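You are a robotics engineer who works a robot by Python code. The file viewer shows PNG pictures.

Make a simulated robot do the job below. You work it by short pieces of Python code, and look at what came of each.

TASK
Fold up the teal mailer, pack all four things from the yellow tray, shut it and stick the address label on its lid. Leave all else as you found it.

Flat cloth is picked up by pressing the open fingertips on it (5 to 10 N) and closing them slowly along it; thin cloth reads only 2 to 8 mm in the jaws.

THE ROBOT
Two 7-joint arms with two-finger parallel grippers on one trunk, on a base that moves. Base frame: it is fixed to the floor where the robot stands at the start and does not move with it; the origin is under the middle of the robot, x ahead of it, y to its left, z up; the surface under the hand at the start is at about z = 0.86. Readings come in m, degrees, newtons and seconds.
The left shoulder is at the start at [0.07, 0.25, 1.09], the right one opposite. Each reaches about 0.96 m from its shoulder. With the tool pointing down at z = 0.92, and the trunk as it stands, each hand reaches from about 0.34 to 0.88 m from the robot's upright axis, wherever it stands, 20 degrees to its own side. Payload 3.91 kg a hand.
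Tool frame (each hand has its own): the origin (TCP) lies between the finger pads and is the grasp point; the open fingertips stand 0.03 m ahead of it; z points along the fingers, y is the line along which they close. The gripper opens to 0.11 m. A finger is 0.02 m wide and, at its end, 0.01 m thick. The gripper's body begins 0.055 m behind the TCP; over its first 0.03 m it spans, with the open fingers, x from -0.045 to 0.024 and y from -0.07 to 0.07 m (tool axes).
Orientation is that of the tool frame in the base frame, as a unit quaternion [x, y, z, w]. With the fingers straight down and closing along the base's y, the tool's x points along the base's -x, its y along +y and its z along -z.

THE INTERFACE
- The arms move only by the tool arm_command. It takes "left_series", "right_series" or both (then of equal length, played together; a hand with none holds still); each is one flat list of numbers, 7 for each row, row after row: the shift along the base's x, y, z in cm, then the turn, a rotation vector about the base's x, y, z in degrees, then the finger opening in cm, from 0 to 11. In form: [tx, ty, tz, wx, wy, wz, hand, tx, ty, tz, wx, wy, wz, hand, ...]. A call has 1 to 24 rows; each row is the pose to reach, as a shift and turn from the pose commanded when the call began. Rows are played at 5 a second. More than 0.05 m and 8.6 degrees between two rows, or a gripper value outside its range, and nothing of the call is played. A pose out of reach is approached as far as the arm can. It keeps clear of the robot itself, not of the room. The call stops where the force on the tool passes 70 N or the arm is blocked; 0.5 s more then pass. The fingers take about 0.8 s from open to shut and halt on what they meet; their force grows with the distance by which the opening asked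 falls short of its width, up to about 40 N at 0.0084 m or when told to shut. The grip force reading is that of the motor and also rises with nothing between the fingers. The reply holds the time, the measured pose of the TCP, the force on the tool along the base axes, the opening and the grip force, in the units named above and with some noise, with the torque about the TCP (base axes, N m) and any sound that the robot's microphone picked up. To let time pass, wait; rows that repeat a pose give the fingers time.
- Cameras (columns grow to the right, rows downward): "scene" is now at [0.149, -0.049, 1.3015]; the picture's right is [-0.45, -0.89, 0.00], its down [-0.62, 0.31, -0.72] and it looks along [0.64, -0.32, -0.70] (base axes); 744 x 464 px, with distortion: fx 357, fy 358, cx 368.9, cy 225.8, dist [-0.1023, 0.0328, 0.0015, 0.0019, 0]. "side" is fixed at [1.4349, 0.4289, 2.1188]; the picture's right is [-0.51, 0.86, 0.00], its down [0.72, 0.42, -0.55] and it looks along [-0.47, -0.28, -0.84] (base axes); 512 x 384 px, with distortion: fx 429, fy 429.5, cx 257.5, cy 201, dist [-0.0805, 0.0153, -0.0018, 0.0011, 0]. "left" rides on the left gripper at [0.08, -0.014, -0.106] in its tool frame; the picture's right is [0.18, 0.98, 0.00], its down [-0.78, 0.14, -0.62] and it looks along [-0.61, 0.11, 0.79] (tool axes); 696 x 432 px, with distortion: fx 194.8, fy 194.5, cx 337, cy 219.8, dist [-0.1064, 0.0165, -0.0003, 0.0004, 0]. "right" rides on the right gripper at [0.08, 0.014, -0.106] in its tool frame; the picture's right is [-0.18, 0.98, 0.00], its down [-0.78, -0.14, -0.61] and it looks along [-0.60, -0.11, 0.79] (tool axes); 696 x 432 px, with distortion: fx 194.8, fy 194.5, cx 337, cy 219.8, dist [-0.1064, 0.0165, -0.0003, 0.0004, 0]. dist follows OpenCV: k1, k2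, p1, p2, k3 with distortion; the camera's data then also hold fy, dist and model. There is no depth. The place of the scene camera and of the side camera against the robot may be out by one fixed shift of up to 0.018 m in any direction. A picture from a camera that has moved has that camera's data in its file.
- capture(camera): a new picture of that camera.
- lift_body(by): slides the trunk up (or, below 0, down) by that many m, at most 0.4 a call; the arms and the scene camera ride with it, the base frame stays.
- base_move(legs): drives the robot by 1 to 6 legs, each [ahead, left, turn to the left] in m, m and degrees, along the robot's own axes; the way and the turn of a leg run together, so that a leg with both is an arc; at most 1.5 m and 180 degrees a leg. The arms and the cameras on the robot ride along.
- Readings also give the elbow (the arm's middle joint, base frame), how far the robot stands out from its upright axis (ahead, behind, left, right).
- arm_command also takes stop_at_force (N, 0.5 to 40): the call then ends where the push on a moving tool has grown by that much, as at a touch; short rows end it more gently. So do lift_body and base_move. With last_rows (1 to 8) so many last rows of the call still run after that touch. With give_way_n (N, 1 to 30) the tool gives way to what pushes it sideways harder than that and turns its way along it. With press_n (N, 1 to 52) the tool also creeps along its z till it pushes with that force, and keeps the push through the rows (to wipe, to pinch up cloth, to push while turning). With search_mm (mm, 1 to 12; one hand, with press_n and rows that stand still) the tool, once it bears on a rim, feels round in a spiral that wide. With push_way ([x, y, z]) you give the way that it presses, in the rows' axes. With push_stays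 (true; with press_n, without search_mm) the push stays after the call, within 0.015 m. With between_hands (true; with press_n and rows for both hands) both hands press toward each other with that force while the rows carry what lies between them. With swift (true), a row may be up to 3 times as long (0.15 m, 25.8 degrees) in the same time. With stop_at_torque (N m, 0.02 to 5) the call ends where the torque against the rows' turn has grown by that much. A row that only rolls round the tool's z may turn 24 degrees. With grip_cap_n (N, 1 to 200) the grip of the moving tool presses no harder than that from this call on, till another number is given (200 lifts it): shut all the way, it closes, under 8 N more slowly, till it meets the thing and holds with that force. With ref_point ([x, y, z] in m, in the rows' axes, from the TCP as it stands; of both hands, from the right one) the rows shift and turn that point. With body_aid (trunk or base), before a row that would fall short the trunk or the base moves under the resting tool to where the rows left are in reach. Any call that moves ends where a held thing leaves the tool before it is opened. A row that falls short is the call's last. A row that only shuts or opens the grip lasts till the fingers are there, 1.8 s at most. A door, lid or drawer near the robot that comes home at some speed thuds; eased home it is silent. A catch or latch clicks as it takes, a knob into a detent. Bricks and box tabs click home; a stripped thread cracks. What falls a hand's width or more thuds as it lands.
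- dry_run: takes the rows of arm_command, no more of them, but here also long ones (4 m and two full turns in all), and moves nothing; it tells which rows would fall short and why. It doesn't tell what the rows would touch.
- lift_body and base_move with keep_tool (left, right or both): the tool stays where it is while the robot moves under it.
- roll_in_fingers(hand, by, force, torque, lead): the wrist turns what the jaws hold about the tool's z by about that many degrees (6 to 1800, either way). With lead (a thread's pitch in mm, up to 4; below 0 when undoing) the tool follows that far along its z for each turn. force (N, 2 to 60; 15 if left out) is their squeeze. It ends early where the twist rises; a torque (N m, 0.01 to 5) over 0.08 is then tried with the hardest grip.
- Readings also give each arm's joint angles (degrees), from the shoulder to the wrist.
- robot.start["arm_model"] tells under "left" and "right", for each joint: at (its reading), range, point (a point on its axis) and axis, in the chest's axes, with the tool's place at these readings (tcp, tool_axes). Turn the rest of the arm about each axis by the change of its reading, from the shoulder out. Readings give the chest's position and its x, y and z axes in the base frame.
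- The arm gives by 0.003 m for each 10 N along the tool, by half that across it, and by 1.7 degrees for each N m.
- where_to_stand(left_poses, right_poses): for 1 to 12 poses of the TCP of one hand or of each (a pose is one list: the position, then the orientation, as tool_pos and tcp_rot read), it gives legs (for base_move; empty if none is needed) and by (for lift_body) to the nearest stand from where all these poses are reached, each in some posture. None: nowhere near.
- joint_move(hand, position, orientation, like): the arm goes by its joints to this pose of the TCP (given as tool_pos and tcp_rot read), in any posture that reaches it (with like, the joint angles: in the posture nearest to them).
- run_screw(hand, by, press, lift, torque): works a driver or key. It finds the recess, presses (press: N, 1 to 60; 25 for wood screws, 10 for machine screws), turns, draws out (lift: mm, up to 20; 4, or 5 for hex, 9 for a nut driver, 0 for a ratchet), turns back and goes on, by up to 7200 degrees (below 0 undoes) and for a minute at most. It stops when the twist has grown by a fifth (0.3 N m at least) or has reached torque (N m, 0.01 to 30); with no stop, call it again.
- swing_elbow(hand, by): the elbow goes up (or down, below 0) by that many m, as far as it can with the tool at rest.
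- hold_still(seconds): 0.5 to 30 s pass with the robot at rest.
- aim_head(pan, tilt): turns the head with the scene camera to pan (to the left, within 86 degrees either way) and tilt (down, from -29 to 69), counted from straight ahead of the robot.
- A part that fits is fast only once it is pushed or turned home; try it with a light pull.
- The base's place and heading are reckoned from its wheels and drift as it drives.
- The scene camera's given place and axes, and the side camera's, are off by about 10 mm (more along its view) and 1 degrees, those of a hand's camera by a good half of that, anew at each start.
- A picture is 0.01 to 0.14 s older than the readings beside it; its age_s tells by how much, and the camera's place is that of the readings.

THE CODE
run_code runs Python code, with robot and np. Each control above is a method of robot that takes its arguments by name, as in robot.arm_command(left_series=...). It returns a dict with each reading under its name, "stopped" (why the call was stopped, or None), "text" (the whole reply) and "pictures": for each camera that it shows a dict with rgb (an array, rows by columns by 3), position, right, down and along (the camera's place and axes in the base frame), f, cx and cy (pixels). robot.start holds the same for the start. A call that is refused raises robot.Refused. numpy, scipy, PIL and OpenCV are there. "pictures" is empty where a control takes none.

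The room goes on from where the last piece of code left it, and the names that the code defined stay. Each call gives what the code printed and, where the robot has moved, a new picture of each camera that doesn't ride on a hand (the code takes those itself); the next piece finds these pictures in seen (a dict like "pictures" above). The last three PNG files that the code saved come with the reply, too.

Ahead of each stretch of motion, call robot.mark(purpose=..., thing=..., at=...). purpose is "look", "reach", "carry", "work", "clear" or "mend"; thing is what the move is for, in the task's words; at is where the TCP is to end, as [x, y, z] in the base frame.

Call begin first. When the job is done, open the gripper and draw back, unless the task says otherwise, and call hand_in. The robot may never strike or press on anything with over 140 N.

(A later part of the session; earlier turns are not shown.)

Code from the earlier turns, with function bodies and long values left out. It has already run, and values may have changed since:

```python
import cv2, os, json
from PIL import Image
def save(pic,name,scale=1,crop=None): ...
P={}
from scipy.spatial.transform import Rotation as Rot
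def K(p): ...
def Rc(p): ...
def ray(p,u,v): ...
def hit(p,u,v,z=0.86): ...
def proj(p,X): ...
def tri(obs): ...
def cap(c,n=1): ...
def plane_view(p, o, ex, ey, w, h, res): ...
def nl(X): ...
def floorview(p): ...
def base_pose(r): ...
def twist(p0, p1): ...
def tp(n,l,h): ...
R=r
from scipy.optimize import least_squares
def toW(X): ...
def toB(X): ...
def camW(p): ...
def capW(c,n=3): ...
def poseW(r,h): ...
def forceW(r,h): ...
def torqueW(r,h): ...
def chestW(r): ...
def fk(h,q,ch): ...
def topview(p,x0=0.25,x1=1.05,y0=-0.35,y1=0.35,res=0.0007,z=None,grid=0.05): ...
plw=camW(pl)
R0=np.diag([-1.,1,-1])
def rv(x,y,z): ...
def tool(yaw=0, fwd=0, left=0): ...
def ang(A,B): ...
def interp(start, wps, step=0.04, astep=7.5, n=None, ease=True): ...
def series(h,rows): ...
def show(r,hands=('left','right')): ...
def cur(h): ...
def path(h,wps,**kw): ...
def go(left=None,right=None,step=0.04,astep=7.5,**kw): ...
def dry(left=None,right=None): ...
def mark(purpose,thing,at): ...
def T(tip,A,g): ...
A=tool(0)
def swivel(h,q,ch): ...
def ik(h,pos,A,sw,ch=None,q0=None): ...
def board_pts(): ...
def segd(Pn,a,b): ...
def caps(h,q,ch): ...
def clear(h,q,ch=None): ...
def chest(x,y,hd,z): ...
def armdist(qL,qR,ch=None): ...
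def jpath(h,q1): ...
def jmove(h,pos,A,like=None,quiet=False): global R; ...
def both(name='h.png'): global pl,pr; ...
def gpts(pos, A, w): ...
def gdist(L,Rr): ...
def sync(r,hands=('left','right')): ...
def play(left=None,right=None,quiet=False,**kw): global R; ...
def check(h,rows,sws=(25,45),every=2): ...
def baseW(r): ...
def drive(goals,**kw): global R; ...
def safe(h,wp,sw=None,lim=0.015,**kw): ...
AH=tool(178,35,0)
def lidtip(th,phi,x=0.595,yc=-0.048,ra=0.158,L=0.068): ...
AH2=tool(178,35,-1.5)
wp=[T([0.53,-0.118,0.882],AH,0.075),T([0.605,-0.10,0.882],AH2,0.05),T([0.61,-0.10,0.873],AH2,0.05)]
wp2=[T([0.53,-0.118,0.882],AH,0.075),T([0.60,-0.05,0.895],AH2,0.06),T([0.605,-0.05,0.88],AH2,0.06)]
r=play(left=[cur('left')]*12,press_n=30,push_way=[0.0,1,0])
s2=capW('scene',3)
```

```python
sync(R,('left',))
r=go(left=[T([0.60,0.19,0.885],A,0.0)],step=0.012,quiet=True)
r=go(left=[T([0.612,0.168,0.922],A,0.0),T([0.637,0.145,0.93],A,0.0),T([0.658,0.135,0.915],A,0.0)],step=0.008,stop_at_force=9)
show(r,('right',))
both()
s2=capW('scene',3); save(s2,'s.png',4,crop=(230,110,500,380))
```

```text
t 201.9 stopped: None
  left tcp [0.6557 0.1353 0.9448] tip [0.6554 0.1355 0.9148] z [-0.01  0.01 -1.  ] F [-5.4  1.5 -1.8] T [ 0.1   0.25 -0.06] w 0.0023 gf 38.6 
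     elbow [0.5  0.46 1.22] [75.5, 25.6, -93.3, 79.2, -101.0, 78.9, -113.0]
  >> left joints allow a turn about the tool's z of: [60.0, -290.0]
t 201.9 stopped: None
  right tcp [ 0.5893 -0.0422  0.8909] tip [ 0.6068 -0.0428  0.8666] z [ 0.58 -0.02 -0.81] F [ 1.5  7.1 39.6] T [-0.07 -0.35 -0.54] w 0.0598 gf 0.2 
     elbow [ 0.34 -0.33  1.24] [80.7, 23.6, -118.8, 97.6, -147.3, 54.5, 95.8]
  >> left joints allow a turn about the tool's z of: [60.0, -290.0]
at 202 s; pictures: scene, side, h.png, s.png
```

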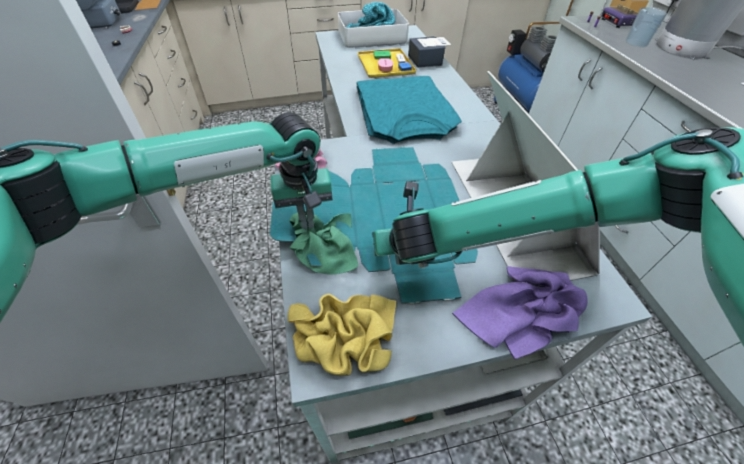

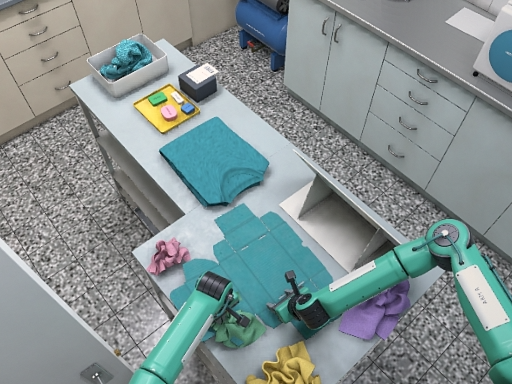

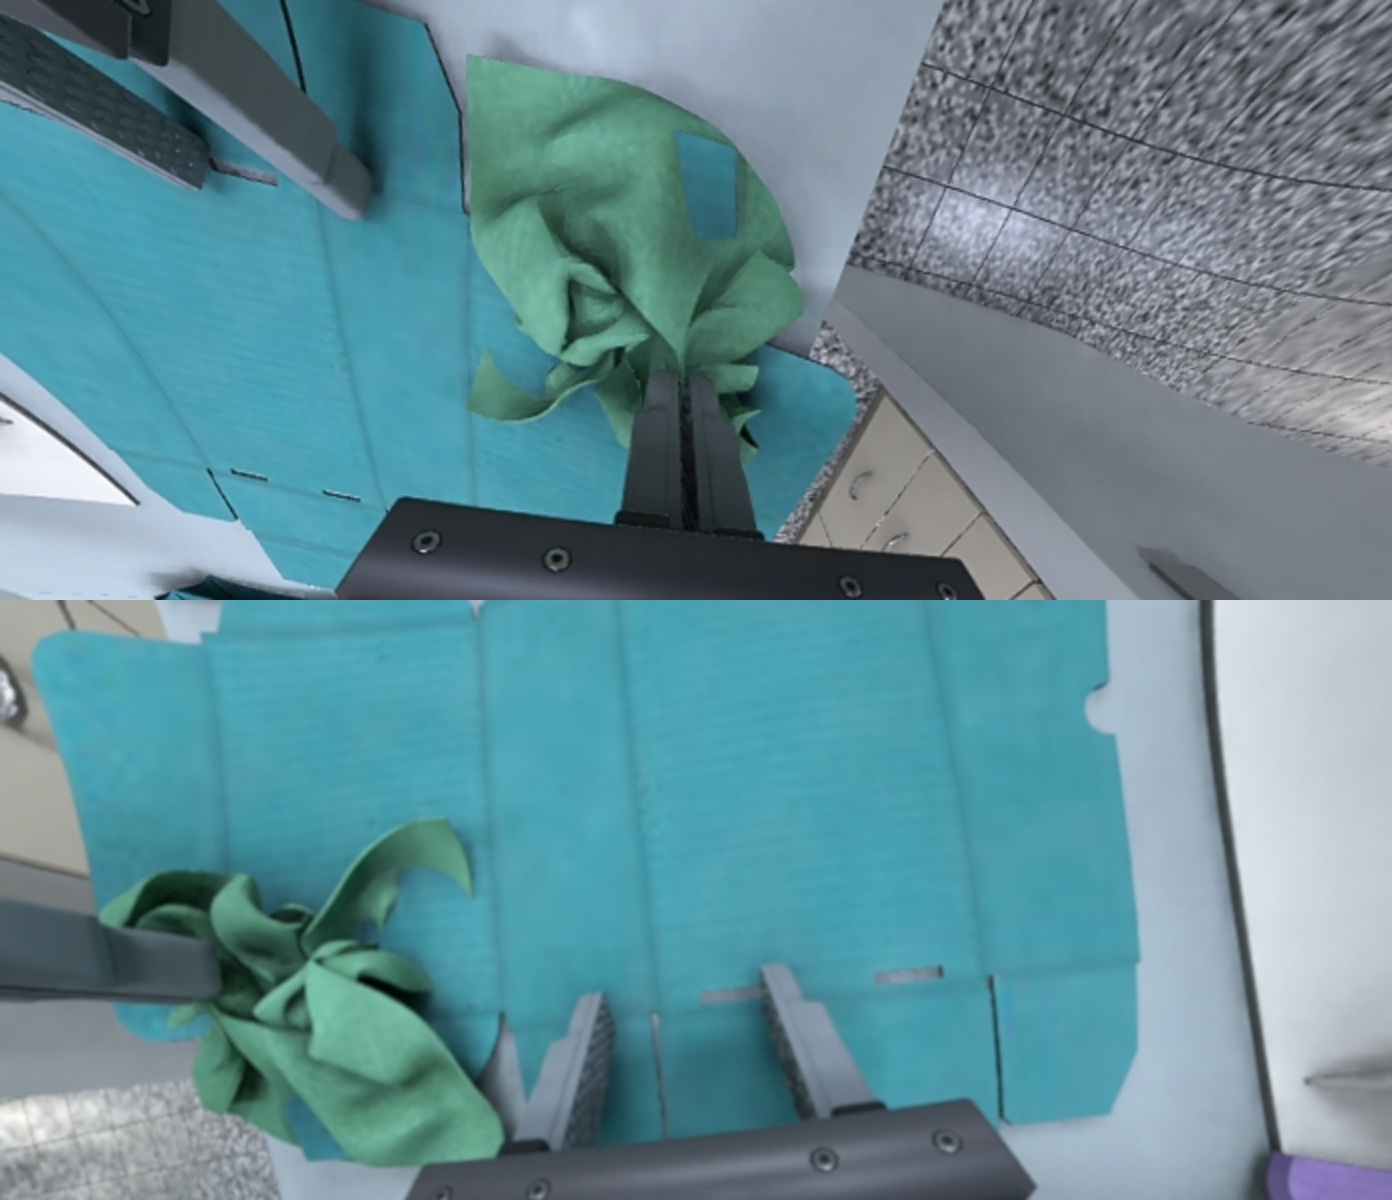

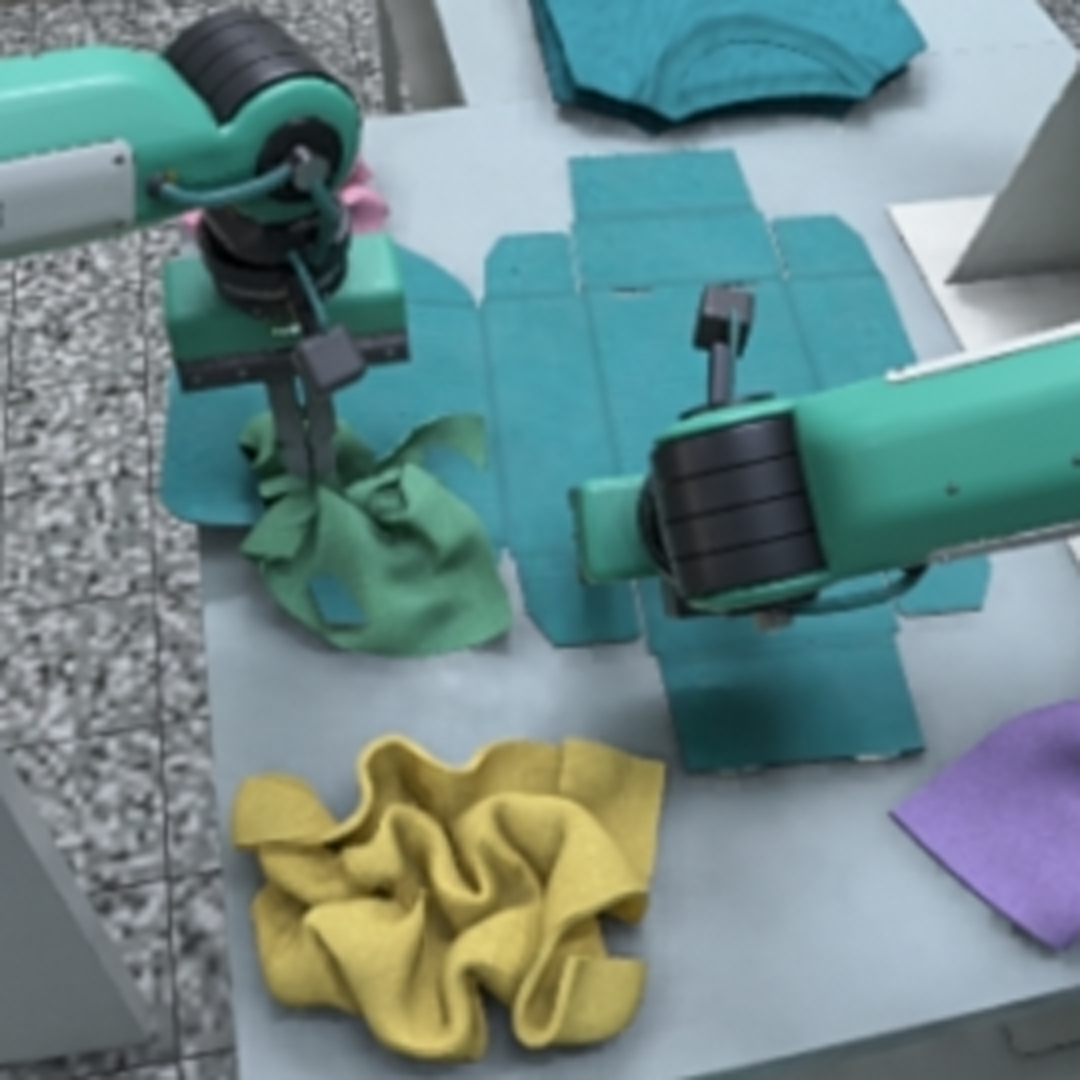

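```python
wp=[T([0.625,0.125,0.955],A,0.0),T([0.605,0.095,0.99],A,0.0),T([0.602,0.06,1.003],A,0.0)]
print(gdist(wp[-1],T([0.607,-0.043,0.867],AH2,0.06)))
r=go(left=wp,step=0.012,stop_at_force=12)
both('h1.png')
r=go(left=[T([0.602,0.11,0.975],A,0.0)],step=0.02,quiet=True)
p_,A_,_=cur('left')
r=play(left=[(p_,A_,0.02),(p_,A_,0.04)],quiet=True)
def sideA(th,roll=0,yawz=0):
    # tool pointing to -y, th deg below the level, camera towards -x; roll about the lid's slope direction
    Aa=rv(-(90-th),0,0)@R0
    u=np.array([0,np.cos(np.radians(th)),np.sin(np.radians(th))])
    return rv(0,0,yawz)@Rot.from_rotvec(u*np.radians(roll)).as_matrix()@Aa
wp=[T([0.59,0.13,1.0],A,0.04),T([0.565,0.20,1.0],tool(0,0,-30),0.04),T([0.56,0.215,0.975],sideA(40),0.04)]
safe('left',wp)
r=go(left=wp,step=0.03)
both()
s2=capW('scene',3); save(s2,'s.png',4,crop=(230,110,500,380))
```

```text
0.027
t 207.9 stopped: None
  left tcp [0.6011 0.0589 1.0339] tip [0.6011 0.0592 1.0039] z [ 0.    0.01 -1.  ] F [ 0.2  0.8 -2.5] T [0.05 0.05 0.05] w 0.0023 gf 38.8 
     elbow [0.51 0.42 1.25] [81.4, 19.9, -90.5, 86.8, -97.9, 86.5, -100.7]
  >> left joints allow a turn about the tool's z of: [70.0, -280.0]
safe left clear 0.12 ik trouble False q [  55.   61.  -76.  108.  -73.   40. -142.]
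t 212.4 stopped: None
  left tcp [0.5595 0.237  0.9944] tip [0.5595 0.2141 0.975 ] z [-0.   -0.76 -0.65] F [ 0.9 -0.4 -0.3] T [ 0.01 -0.03  0.  ] w 0.0403 gf 0.1 
     elbow [0.35 0.68 1.19] [54.4, 61.7, -75.0, 108.7, -73.6, 40.8, -141.5]
  >> left joints allow a turn about the tool's z of: [30.0, -360.0]
at 212 s; pictures: scene, side, h1.png, h.png, s.png
```

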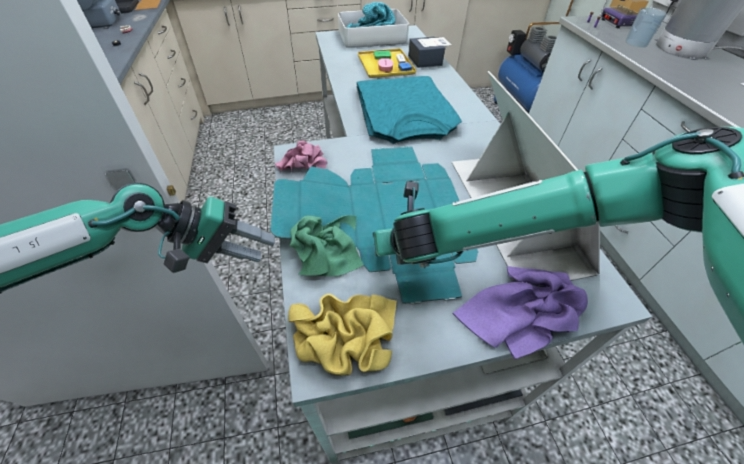

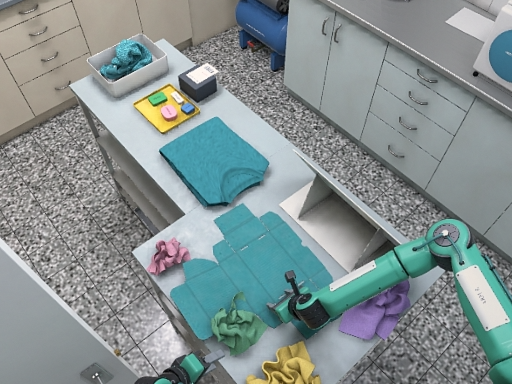

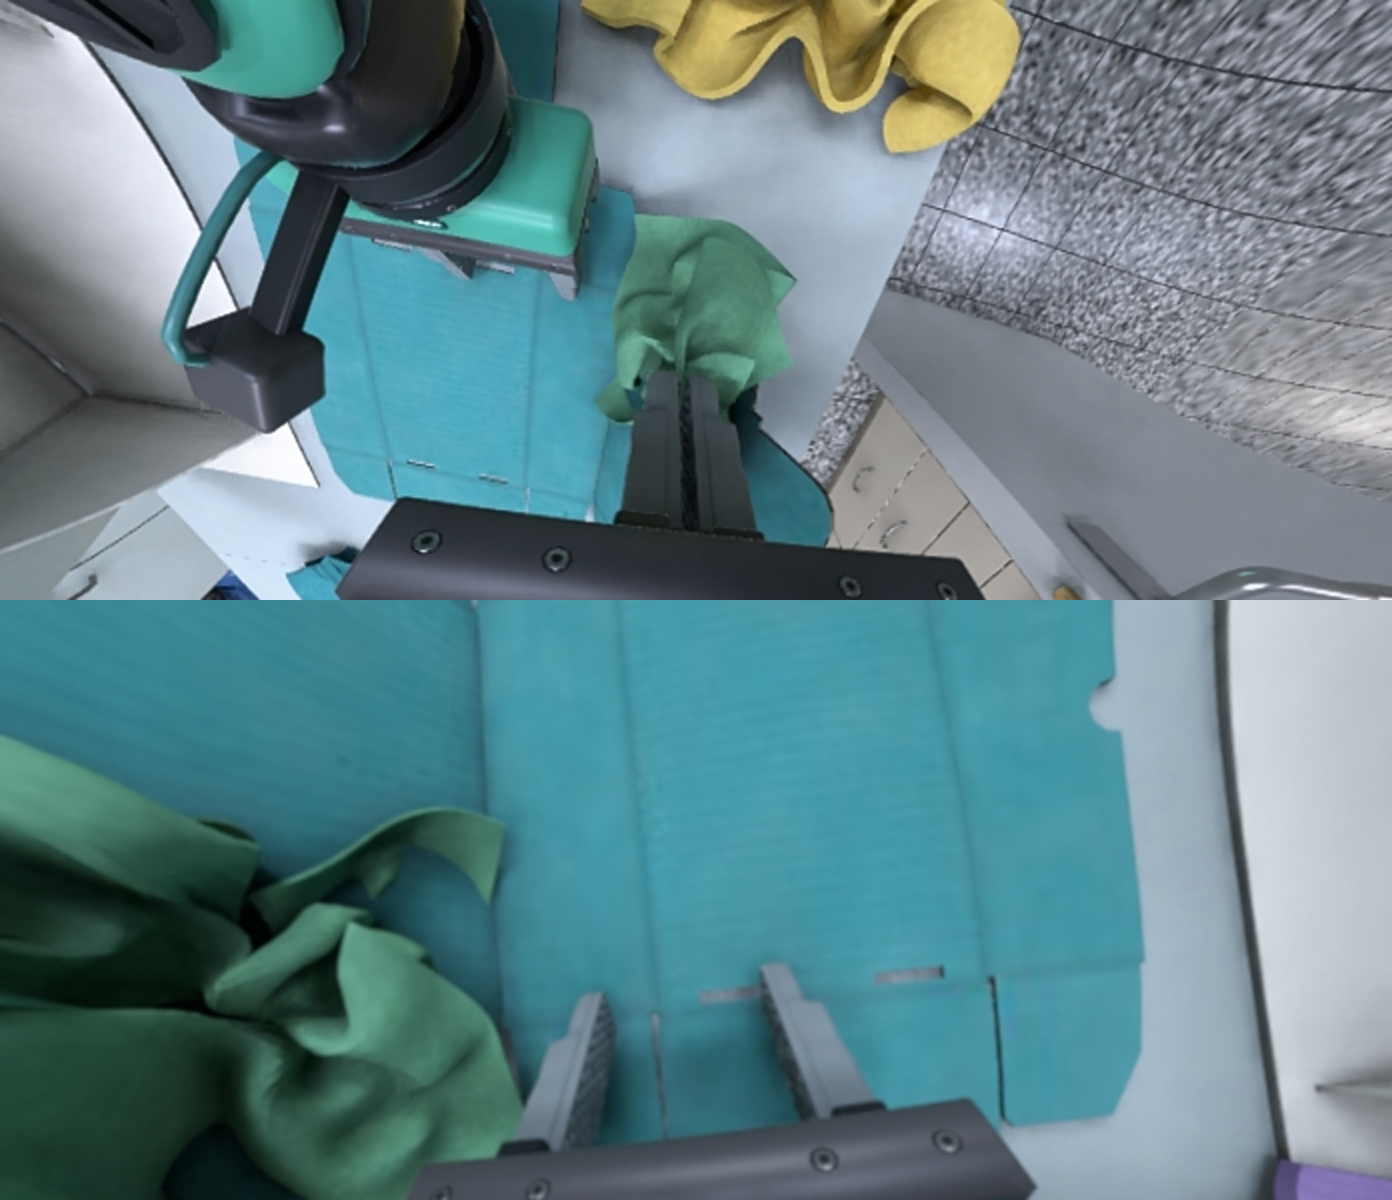

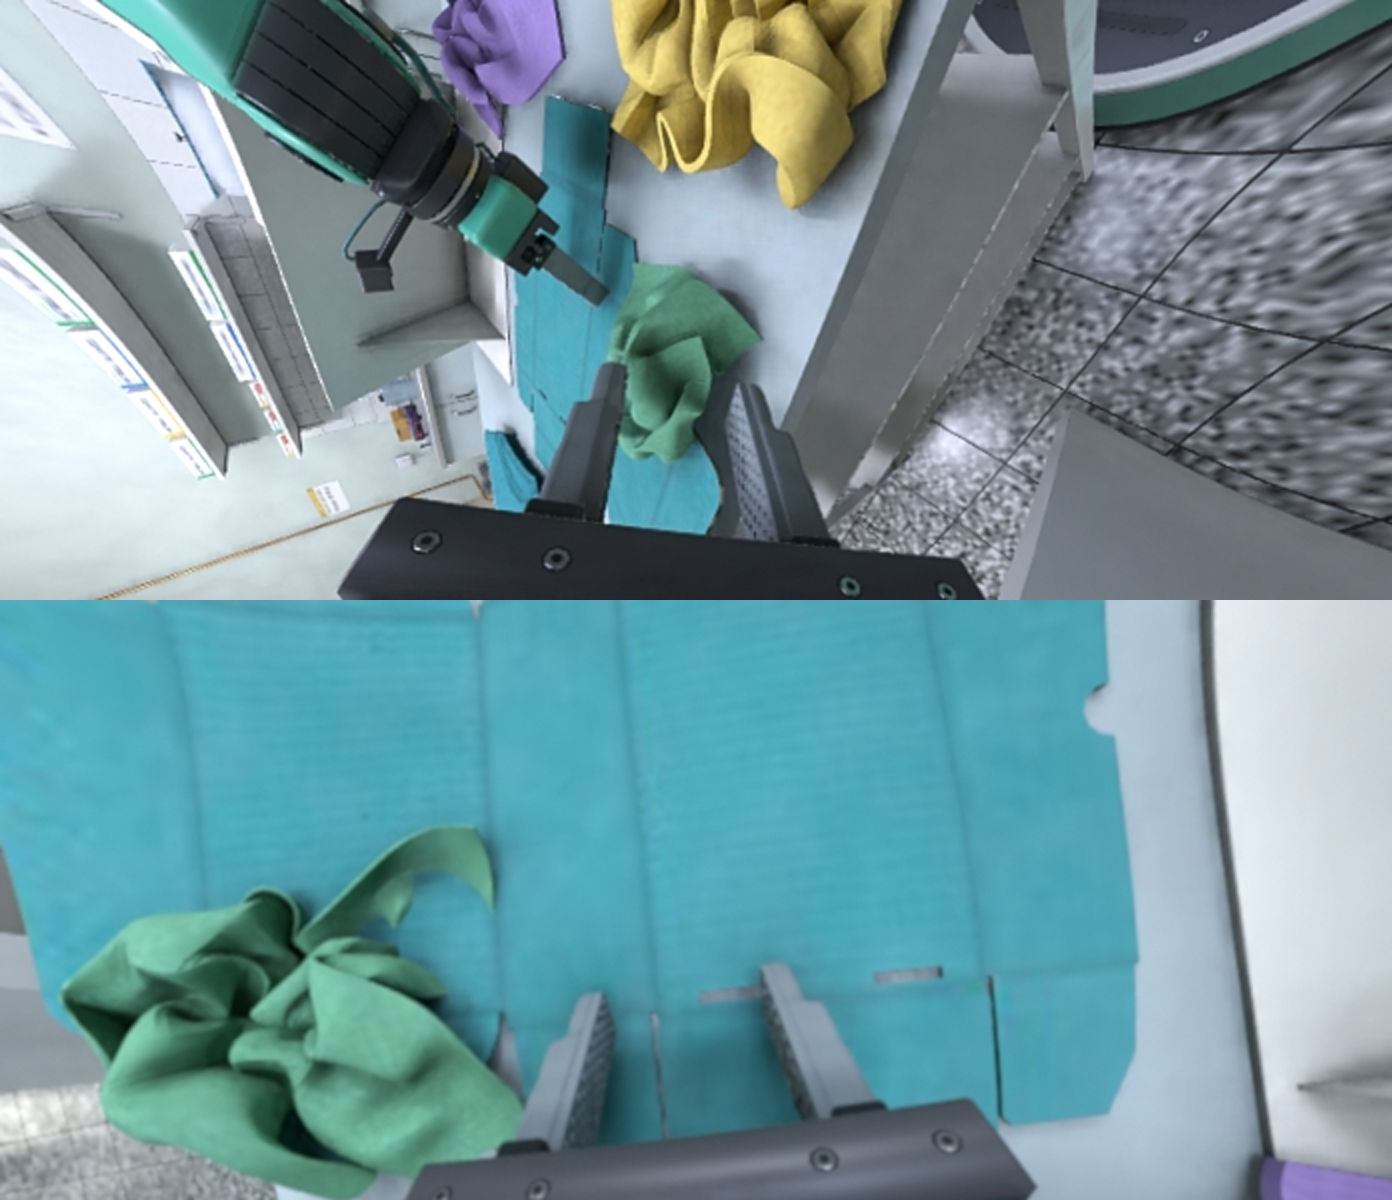

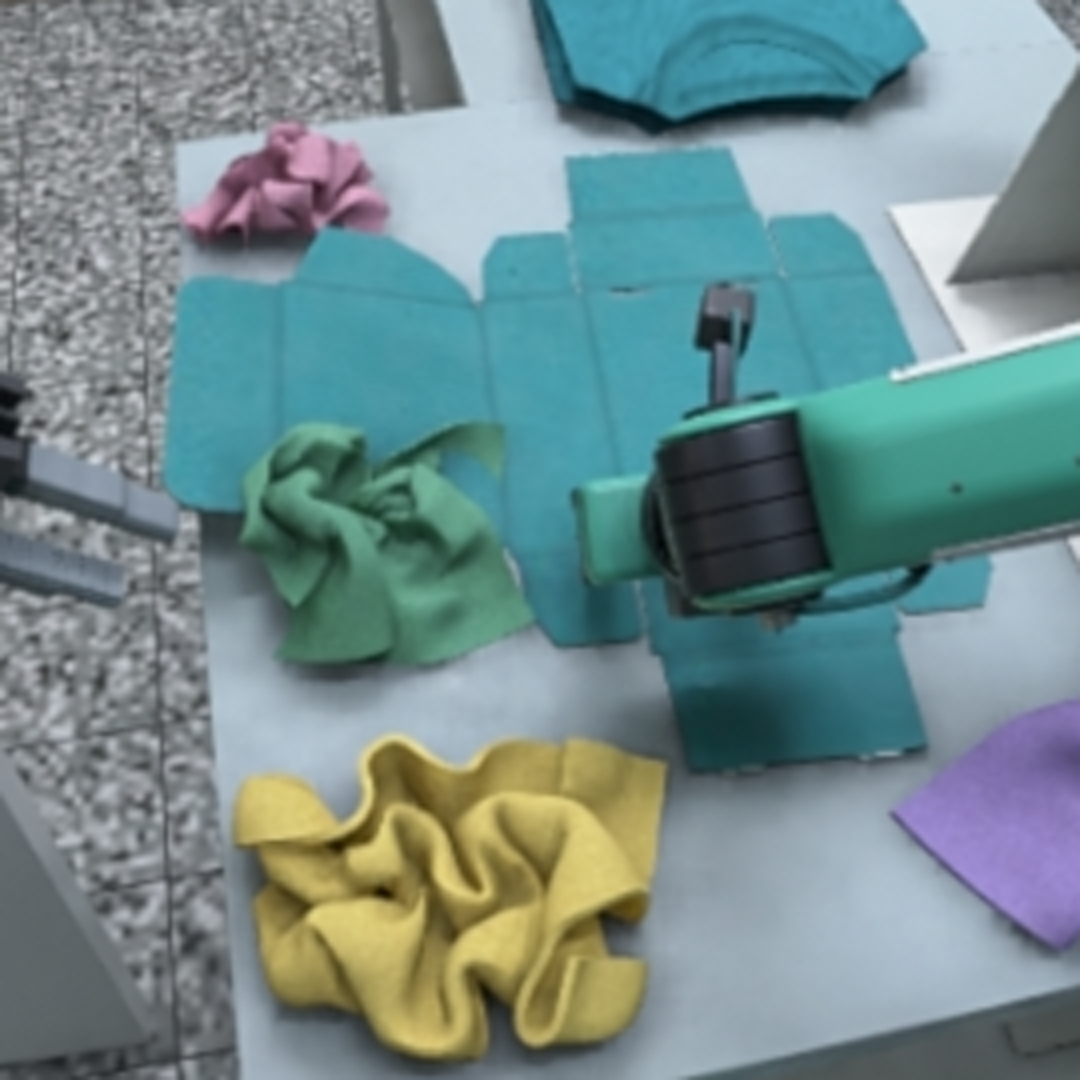

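```python
def toolcam(p,h,r):
    tp_,A_=np.array(r[h+'_tool_pos']),Rot.from_quat(r[h+'_tcp_rot']).as_matrix()
    q=dict(p); q['position']=(np.array(p['position'])-tp_)@A_
    for k in ['right','down','along']: q[k]=np.array(p[k])@A_
    return q
TC={}
ims=[]
for h in ('left','right'):
    q=toolcam(P[h],h,robot.start); print(h,q['position'],q['right'],q['down'],q['along']); TC[h]=q
    row=[]
    for s in (-1,1):
        pts=np.array([[x,s*y,z] for z in (0.03,) for x,y in ((0.01,0.055),(-0.01,0.055),(-0.01,0.065),(0.01,0.065))]+[[0.01,s*0.055,-0.02],[-0.01,s*0.055,-0.02],[0.01,s*0.065,-0.02]])
        uv=proj(q,pts); c=uv[0].round().astype(int); x0,y0=c[0]-30,c[1]-20
        im=cv2.resize(q['rgb'][y0:y0+60,x0:x0+60],None,fx=10,fy=10,interpolation=cv2.INTER_CUBIC)
        im=(255*(im/255.)**0.7).astype(np.uint8)
        for i,(u,v) in enumerate(uv):
            pp=(int((u-x0+0.5)*10),int((v-y0+0.5)*10)); cv2.circle(im,pp,3,(255,0,0),-1); cv2.putText(im,str(i),pp,0,0.5,(255,255,0),1)
        print(h,s,x0,y0,uv[:4].round(1).tolist()); row.append(im)
    ims.append(np.hstack(row))
Image.fromarray(np.vstack(ims)).save('a.png')
```

```text
left [ 0.0822 -0.014  -0.1074] [0.1796 0.9838 0.0019] [-0.7748  0.1426 -0.616 ] [-0.6062  0.1091  0.7878]
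left -1 238 155 [[268.3, 175.2], [268.9, 197.0], [257.0, 195.2], [255.5, 173.3]]
left 1 373 177 [[403.5, 197.2], [395.0, 216.1], [405.4, 217.7], [414.4, 199.1]]
right [ 0.08    0.0131 -0.1066] [-0.1787  0.9839 -0.0013] [-0.7749 -0.1415 -0.6162] [-0.6064 -0.1091  0.7876]
right -1 240 175 [[270.4, 195.1], [278.9, 214.3], [268.4, 216.0], [259.3, 197.1]]
right 1 377 153 [[407.3, 172.8], [406.6, 195.0], [418.7, 193.3], [420.3, 170.9]]
at 212 s; pictures: a.png
```

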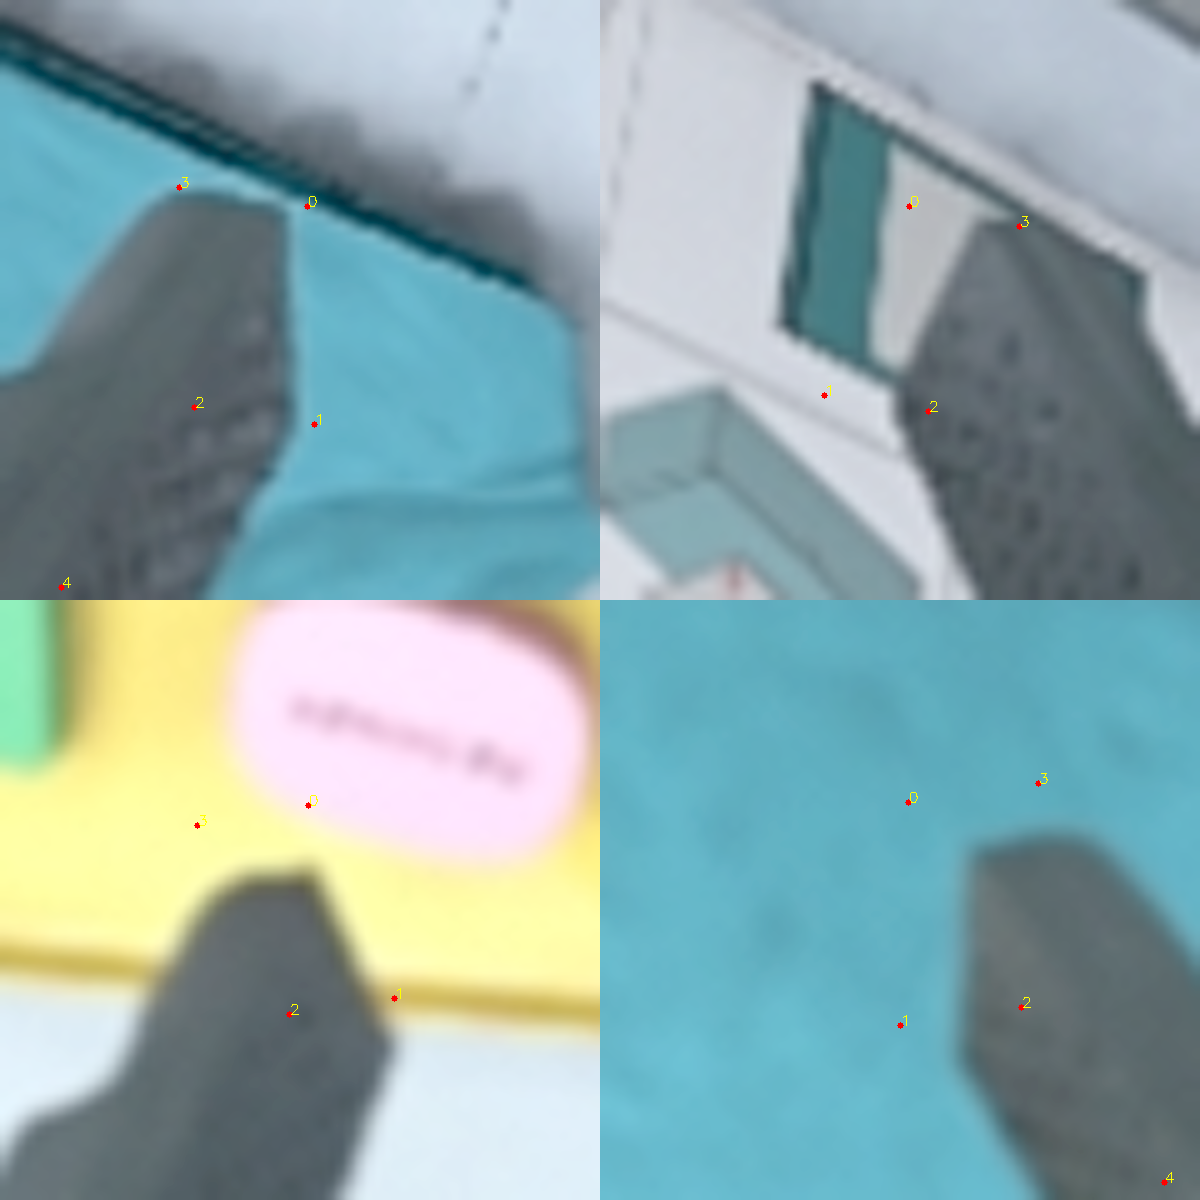

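```python
CAL={'left':np.zeros(6),'right':np.zeros(6),'scene':np.zeros(6),'side':np.zeros(6)}
def corr(p,c):
    q=dict(p); M=Rc(p)           # rows: cam axes
    q['position']=np.array(p['position'])+c[3:]@M
    M2=Rot.from_rotvec(c[:3]).as_matrix().T@M
    q['right'],q['down'],q['along']=M2; return q
def tv2uv(p,px,py,res,x1,y1,z=0.86): return proj(p,[x1-py*res,y1-px*res,z])[0]
OBS=[]  # (cam name, picture, point id, uv)
for pid,(a,b) in dict(nl=(520,555),nr=(608,554),fl=(512,302),fr=(601,300),notch=(717,427),i1=(492,742),i2=(645,740),i3=(477,122),i4=(628,121),tc=(161,917)).items():
    OBS.append(('scene',P['sc3w'],pid,tv2uv(P['sc3w'],a,b,0.0008,1.05,0.35)))
for pid,(a,b) in dict(nl=(534,557),nr=(622,556),fl=(526,303),fr=(614,301),i1=(507,743),i2=(660,741),i3=(491,110),i4=(644,109),tc=(181,914)).items():
    OBS.append(('left',plw,pid,tv2uv(plw,a,b,0.0008,1.05,0.35)))
for pid,(a,b) in dict(nl=(829,614),nr=(1013,610),fr=(999,82),notch=(1237,342)).items():
    OBS.append(('left',P['l1'],pid,tv2uv(P['l1'],a,b,0.0004,0.85,0.25)))
FING={'left':[(266.2,175.2),(267.0,196.5),(410.7,198.5),(402.0,217.0)],'right':[(271.1,201.0),(279.0,219.0),(413.7,177.5),(412.3,198.0)]}
FP=np.array([[0.0097,-0.055,0.03],[-0.0097,-0.055,0.03],[0.0097,0.055,0.03],[-0.0097,0.055,0.03]])
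for h in TC: TC[h]=toolcam(cap(h,4),h,R); print(TC[h]['position'])
s2=capW('scene',8); pl=capW('left',4); pr=capW('right',4); P['cal']=(s2,pl,pr,R)
Image.fromarray(np.hstack([topview(x,x0=0.5,x1=0.9,y0=-0.28,y1=0.26,res=0.0006,z=0.861) for x in (s2,pr)])).save('a.png')
save(s2,'b.png',10,crop=(220,210,330,290))
```

```text
[ 0.0801 -0.0156 -0.1055]
[ 0.0797  0.0142 -0.1069]
at 212 s; pictures: a.png, b.png
```

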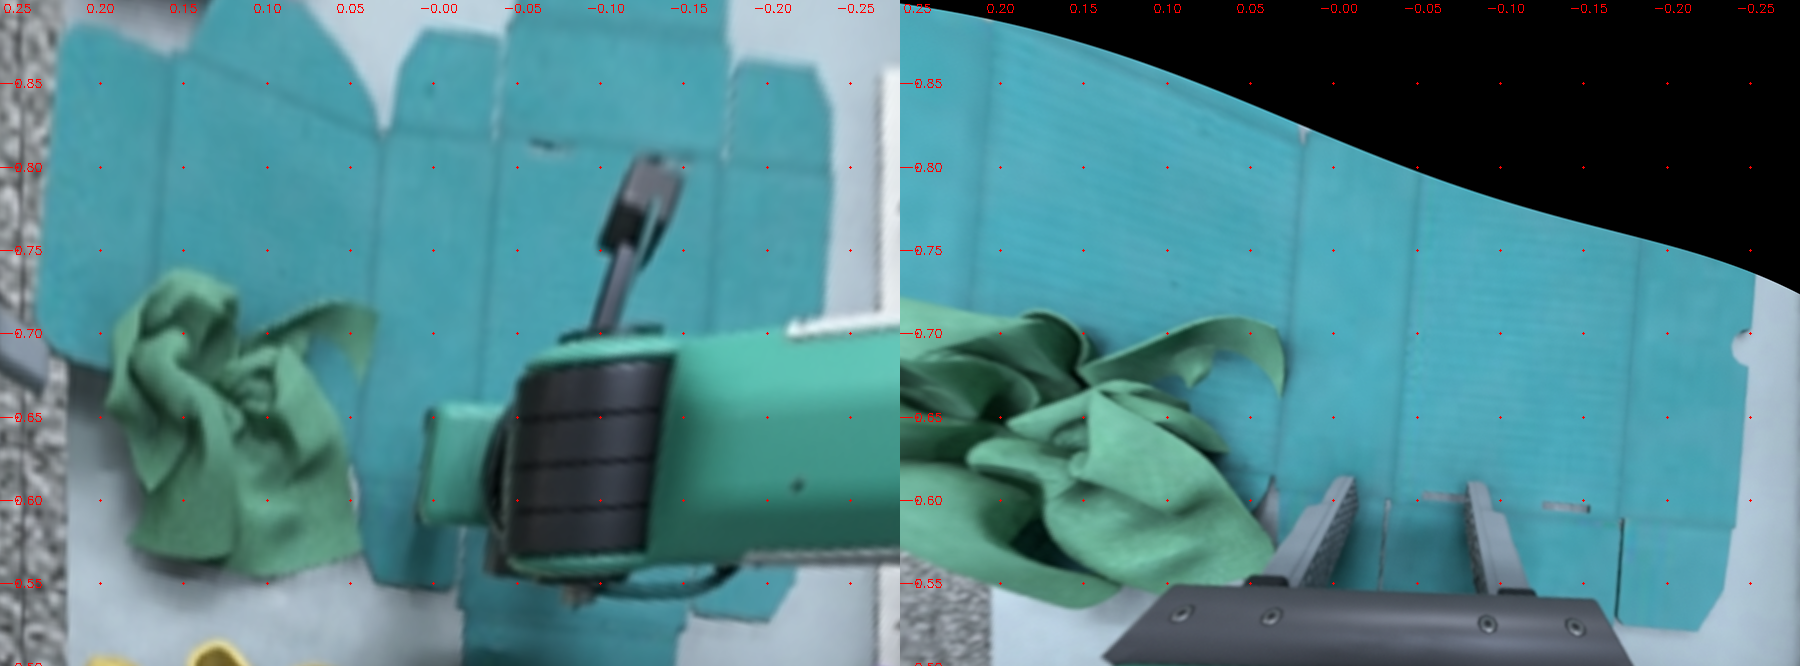

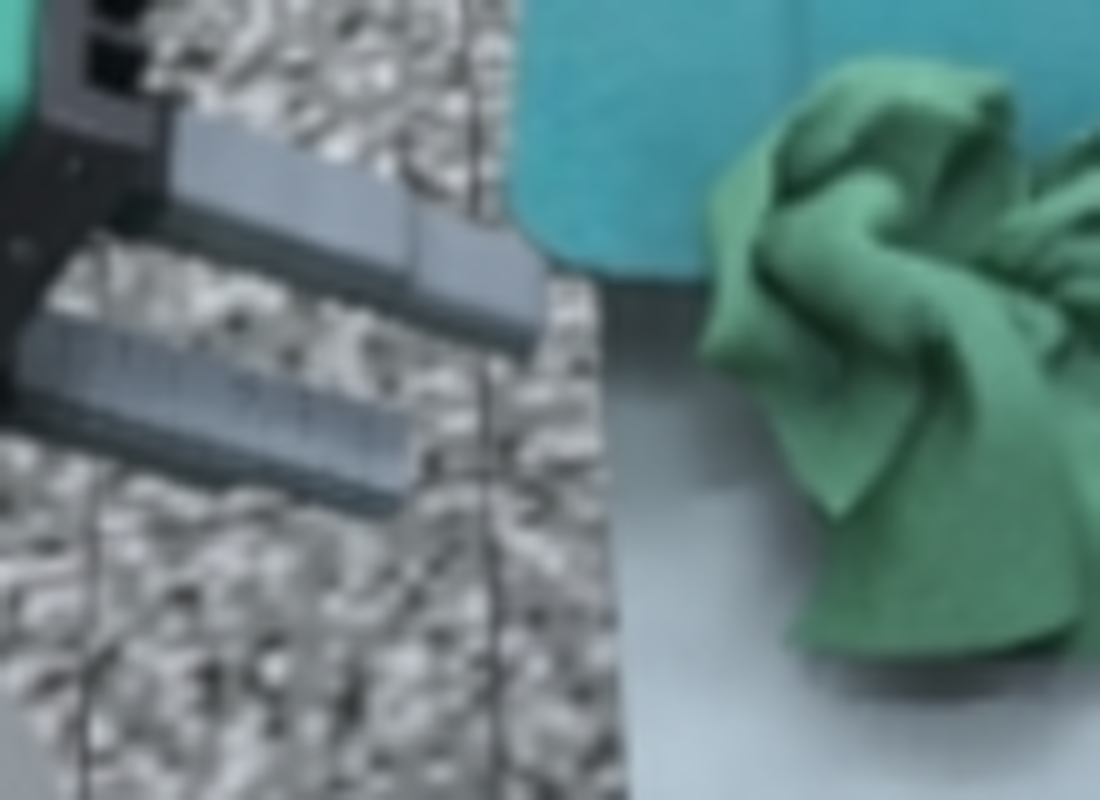

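```python
s2,pl,pr,Rcal=P['cal']
O2=list(OBS)
for pid,(a,b) in dict(q1=(382,133),q2=(692,613),q3=(771,622)).items(): O2.append(('scene',s2,pid,tv2uv(s2,a,b,0.0006,0.9,0.26,0.861)))
for pid,(a,b) in dict(q1=(403,140),q2=(718,626),q3=(797,631)).items(): O2.append(('right',pr,pid,tv2uv(pr,a,b,0.0006,0.9,0.26,0.861)))
pL_,AL_=poseW(Rcal,'left')
KN=[('scene',s2,pL_+AL_@[-0.0097,0.020,0.03],(260.5,252.0)),('scene',s2,pL_+AL_@[0.0097,0.020,0.03],(260.3,258.7))]
for h in ('left','right'):
    q=dict(TC[h]); q['position']=np.array([0.08,-0.014 if h=='left' else 0.014,-0.106])
    for X,uv in zip(FP,FING[h]): KN.append((h,q,X,uv))
ids=sorted({o[2] for o in O2}); cams=['left','right','scene']
X0=np.array([hit([o for o in O2 if o[2]==i][0][1],*[o for o in O2 if o[2]==i][0][3],0.861)[:2] for i in ids])
def res(v):
    C={c:v[6*i:6*i+6] for i,c in enumerate(cams)}; X=v[18:].reshape(-1,2); e=[]
    for c,p,i,uv in O2: e+=list((proj(corr(p,C[c]),np.r_[X[ids.index(i)],0.858 if i=='tc' else 0.861])[0]-uv)/0.7)
    for c,p,Xk,uv in KN: e+=list((proj(corr(p,C[c]),Xk)[0]-uv)/0.7)
    for c in cams:
        k=1 if c=='scene' else 0.55
        e+=list(C[c][:3]/np.radians(0.7*k))+list(C[c][3:]/(0.008*k))
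    return np.array(e)
s=least_squares(res,np.r_[np.zeros(18),X0.ravel()],loss='soft_l1')
for i,c in enumerate(cams): CAL[c]=s.x[6*i:6*i+6]; print(c,np.degrees(CAL[c][:3]).round(2),CAL[c][3:])
print(np.abs(s.fun).round(1)); print(dict(zip(ids,s.x[18:].reshape(-1,2).round(4).tolist())))
def capW(c,n=3): return corr(camW(cap(c,n)),CAL[c])
Image.fromarray(np.hstack([topview(corr(P['sc3w'],CAL['scene']),x0=0.42,x1=0.98,y0=-0.29,y1=0.25,res=0.00055,z=0.861,grid=0.02*2.5),topview(corr(P['l1'],CAL['left']),x0=0.42,x1=0.98,y0=-0.29,y1=0.25,res=0.00055,z=0.861)])).save('a.png')
```

```text
left [-0.02  0.07  0.14] [-0.0022 -0.0024  0.0083]
right [0.12 0.04 0.15] [-0.0035 -0.0036  0.0053]
scene [ 0.54  0.37 -0.27] [0.0064 0.0086 0.0134]
[0.3 0.4 0.2 0.3 0.1 0.3 0.1 0.  0.  0.4 0.  0.2 0.2 0.3 0.1 0.7 0.  0.6
 0.3 0.4 0.1 0.4 0.4 0.6 0.2 0.4 0.5 0.7 0.  0.2 0.2 0.5 0.1 1.2 0.  0.9
 0.6 0.5 0.2 0.1 0.3 0.1 0.2 0.4 0.  0.2 0.2 0.4 0.2 0.5 0.7 0.4 0.1 0.1
 0.1 0.2 0.2 0.2 0.2 1.3 0.4 1.1 0.  0.5 0.1 1.6 0.2 1.  0.4 0.4 0.  1.1
 1.  0.3 0.6 0.5 0.3 1.8 0.1 0.2 0.4 0.5 0.5 1.9 0.3 0.1 0.4 0.8 0.8 1.2
 0.8 0.5 0.4 0.8 1.1 1.7]
{'fl': [0.8054, -0.0703], 'fr': [0.8082, -0.1406], 'i1': [0.4577, -0.0544], 'i2': [0.4595, -0.1746], 'i3': [0.9513, -0.0429], 'i4': [0.9529, -0.1626], 'nl': [0.6049, -0.076], 'notch': [0.7087, -0.2321], 'nr': [0.6061, -0.146], 'q1': [0.8143, 0.0187], 'q2': [0.5306, -0.164], 'q3': [0.5273, -0.2102], 'tc': [0.3214, 0.2047]}
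at 212 s; pictures: a.png
```

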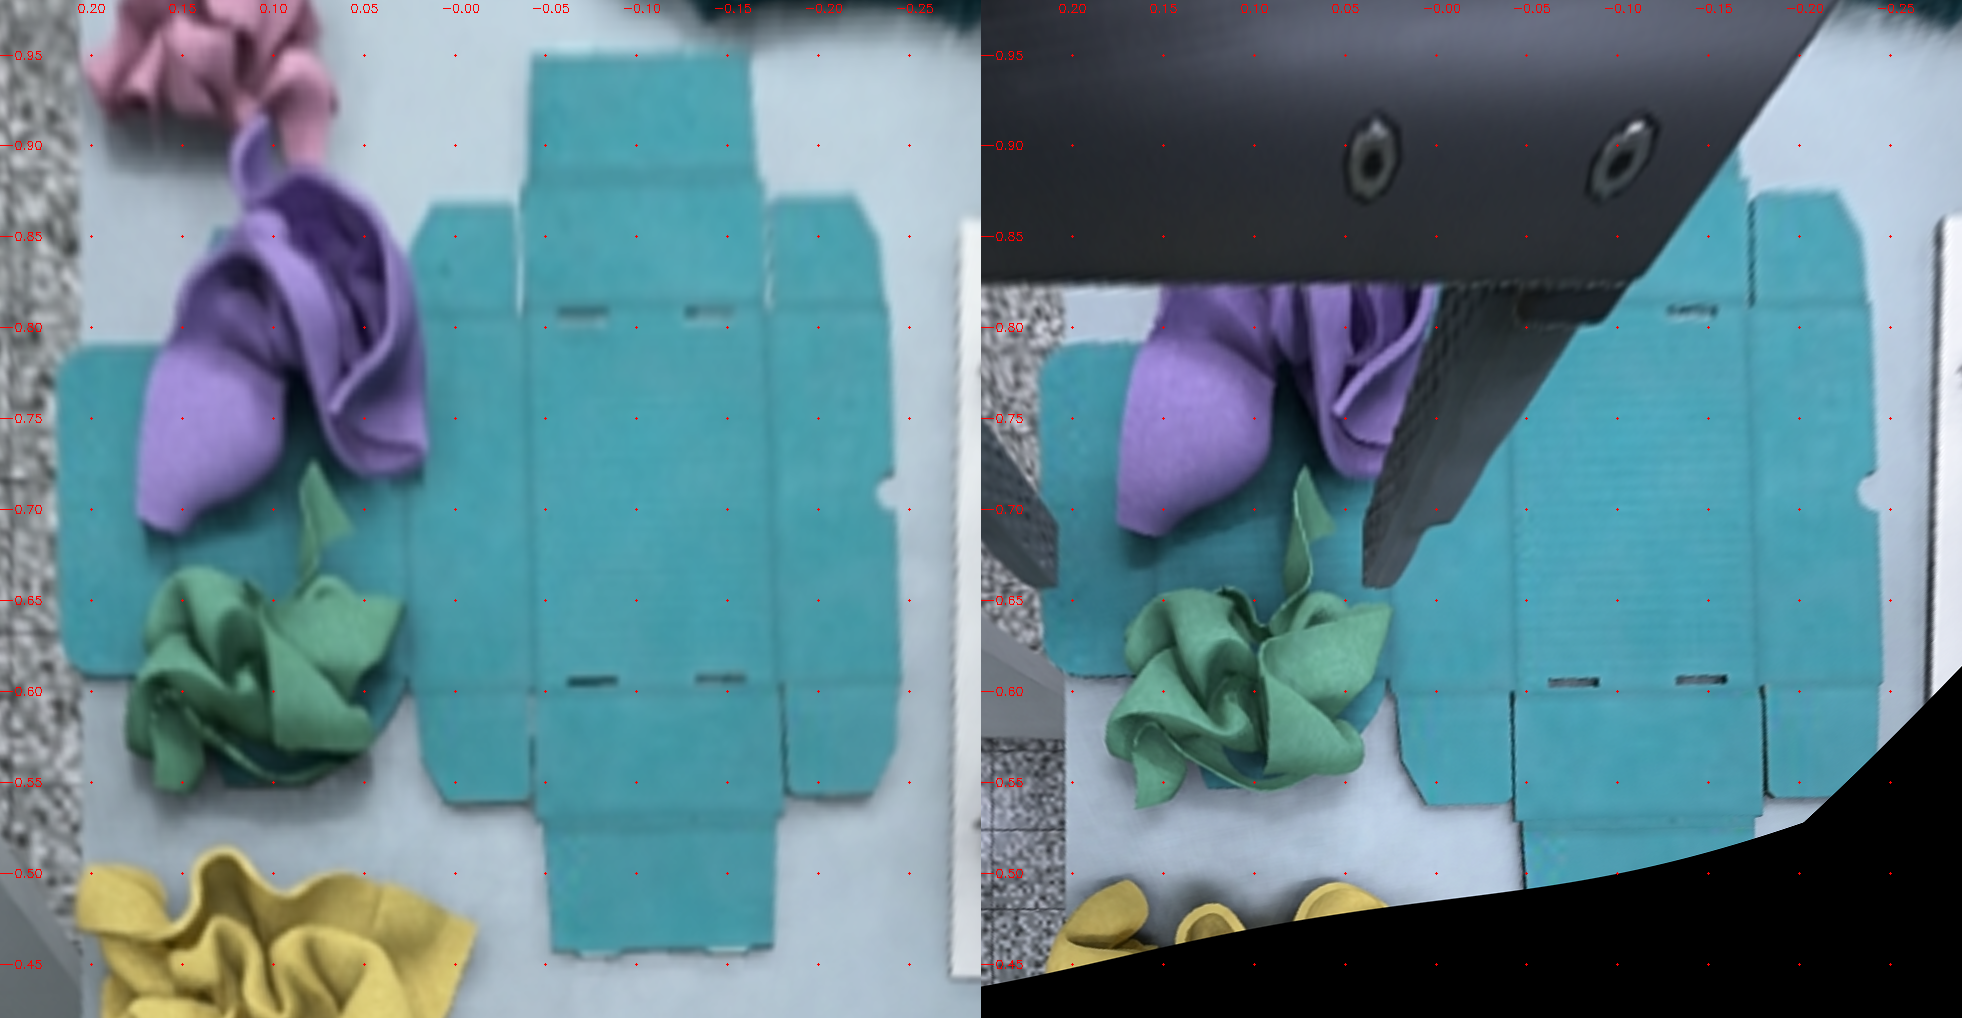

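```python
ZB=0.861
S=dict(x=0.707,y=-0.108,yaw=1.4,z=ZB,roll=0,pitch=0,front=0,back=0,lid=0,tuck=0,dustN=0,dustF=0,eFN=0,eFF=0,eBN=0,eBF=0,sideN=0,sideF=0,innN=0,innF=0)
LA,WB,HW,LL,LT=0.1065,0.0675,0.067,0.128,0.063
def frames(S):
    # each frame: origin, u (away from the hinge), v (along the hinge), n (inner normal)
    M=rv(0,0,S['yaw'])@rv(S['roll'],S['pitch'],0); o=np.array([S['x'],S['y'],S['z']]); a,b,n=M.T
    def fold(o,u,v,n,t):
        t=np.radians(t); return (o,u*np.cos(t)+n*np.sin(t),v,n*np.cos(t)-u*np.sin(t))
    F={'base':(o,a,b,n)}
    F['front']=fold(o-WB*b,-b,a,n,S['front']); F['back']=fold(o+WB*b,b,a,n,S['back'])
    B=F['back']; F['lid']=fold(B[0]+HW*B[1],B[1],a,B[3],S['lid']); L=F['lid']
    F['tuck']=fold(L[0]+LL*L[1],L[1],a,L[3],S['tuck'])
    for e,s in (('N',-1),('F',1)):
        F['dust'+e]=fold(L[0]+s*0.100*a,s*a,L[1],L[3],S['dust'+e])
        for w,k in (('front','eF'),('back','eB')):
            Wl=F[w]; F[k+e]=fold(Wl[0]+s*0.1045*a,s*a,Wl[1],Wl[3],S[k+e])
        Q=F['side'+e]=fold(o+s*LA*a,s*a,b,n,S['side'+e])
        Q=F['top'+e]=fold(Q[0]+0.069*Q[1],Q[1],b,Q[3],S['inn'+e]/2)
        F['inn'+e]=fold(Q[0]+0.006*Q[1],Q[1],b,Q[3],S['inn'+e]/2)
    return F
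EAR=[(0,0.003),(0.063,0.003),(0.063,0.047),(0.040,0.060),(0,0.064)]
SH={'base':[(-LA,-WB),(LA,-WB),(LA,WB),(-LA,WB)],'front':[(0,-0.1045),(HW,-0.1045),(HW,0.1045),(0,0.1045)],'back':[(0,-0.1045),(HW,-0.1045),(HW,0.1045),(0,0.1045)],
 'lid':[(0,-0.1),(LL,-0.1),(LL,0.1),(0,0.1)],'tuck':[(0,-0.0915),(LT-0.015,-0.0915),(LT-0.004,-0.087),(LT,-0.077),(LT,0.077),(LT-0.004,0.087),(LT-0.015,0.0915),(0,0.0915)],
 'dus':[(0,0.002),(0.02,0.010),(0.04,0.03),(0.052,0.055),(0.057,0.07),(0.057,0.103),(0,0.12)],'eF':EAR,'eB':EAR,
 'sid':[(0,-0.067),(0.069,-0.067),(0.069,0.067),(0,0.067)],'top':[(0,-0.063),(0.006,-0.063),(0.006,0.063),(0,0.063)],'inn':[(0,-0.063),(0.066,-0.06),(0.066,0.06),(0,0.063)]}
def shape(k): return SH.get(k) or SH.get(k[:3]) or SH[k[:2]]
def pt(S,k,u,v,n=0):
    o,U,V,N=frames(S)[k]; return o+u*U+v*V+n*N
def polys(S): return {k:np.array([f[0]+u*f[1]+v*f[2] for u,v in shape(k)]) for k,f in frames(S).items()}
def overlay(p,S,scale=2,crop=None,gamma=1.0,only=None):
    im=p['rgb']; x0=y0=0
    if crop: x0,y0,x1,y1=crop; im=im[y0:y1,x0:x1]
    im=cv2.resize(im,None,fx=scale,fy=scale,interpolation=cv2.INTER_CUBIC)
    if gamma!=1: im=(255*(im/255.)**gamma).astype(np.uint8)
    if S is None: return im
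    for k,Q in polys(S).items():
        if only and k not in only: continue
        for a,b in zip(Q,np.roll(Q,-1,0)):
            n=max(2,int(np.linalg.norm(b-a)/0.004)); X=a+np.linspace(0,1,n)[:,None]*(b-a)
            c=(X-p['position'])@Rc(p).T; ok=(c[:,2]>0.02)&(np.hypot(c[:,0],c[:,1])<2.6*c[:,2])
            if not ok.any(): continue
            for u,v in proj(p,X[ok]): cv2.circle(im,(int((u-x0+0.5)*scale),int((v-y0+0.5)*scale)),1,(255,40,40),-1)
    return im
def fit(S,keys,obs):
    # obs: (picture, panel, u, v, pixel u, pixel v)
    sc_={k:(0.001 if k in 'xyz' else 1) for k in keys}
    def f(v):
        Q=dict(S); Q.update({k:S[k]+v[i]*sc_[k] for i,k in enumerate(keys)})
        return np.concatenate([proj(o[0],pt(Q,o[1],o[2],o[3]))[0]-o[4:6] for o in obs]+[v*0.002])
    s=least_squares(f,np.zeros(len(keys))); S.update({k:float(S[k]+s.x[i]*sc_[k]) for i,k in enumerate(keys)})
    print({k:round(S[k],4) for k in keys},'res',np.abs(s.fun[:2*len(obs)]).round(1))
s2,pl,pr=[corr(x,CAL[c]) for x,c in zip(P['cal'][:3],('scene','left','right'))]
def u2(x,y,k=2,x0=0,y0=0): return (x0+(x+0.5)/k-0.5,y0+(y+0.5)/k-0.5)
fit(S,['x','y','yaw','lid'],[(pr,'base',-LA,WB,*u2(654,1012-600)),(pr,'base',-LA,-WB,*u2(991,975-600)),(s2,'base',LA,WB,*u2(579,293,4,230,110)),(s2,'back',HW,0.1,*u2(481,303,4,230,110)),(s2,'dustF',0.057,0.103,*u2(321,229,4,230,110)),(s2,'lid',LL,0.095,*u2(280,283,4,230,110))])
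Image.fromarray(overlay(s2,S,4,(230,110,500,380))).save('a.png')
Image.fromarray(np.vstack([overlay(x,S,2,(0,0,696,300)) for x in (pl,pr)])).save('h.png')
```

```text
{'x': 0.7053, 'y': -0.1081, 'yaw': -4.8078, 'lid': 15.0443} res [1.6 0.1 1.4 0.4 0.3 1.3 0.5 0.1 0.5 0.8 0.1 0.5]
at 212 s; pictures: a.png, h.png
```

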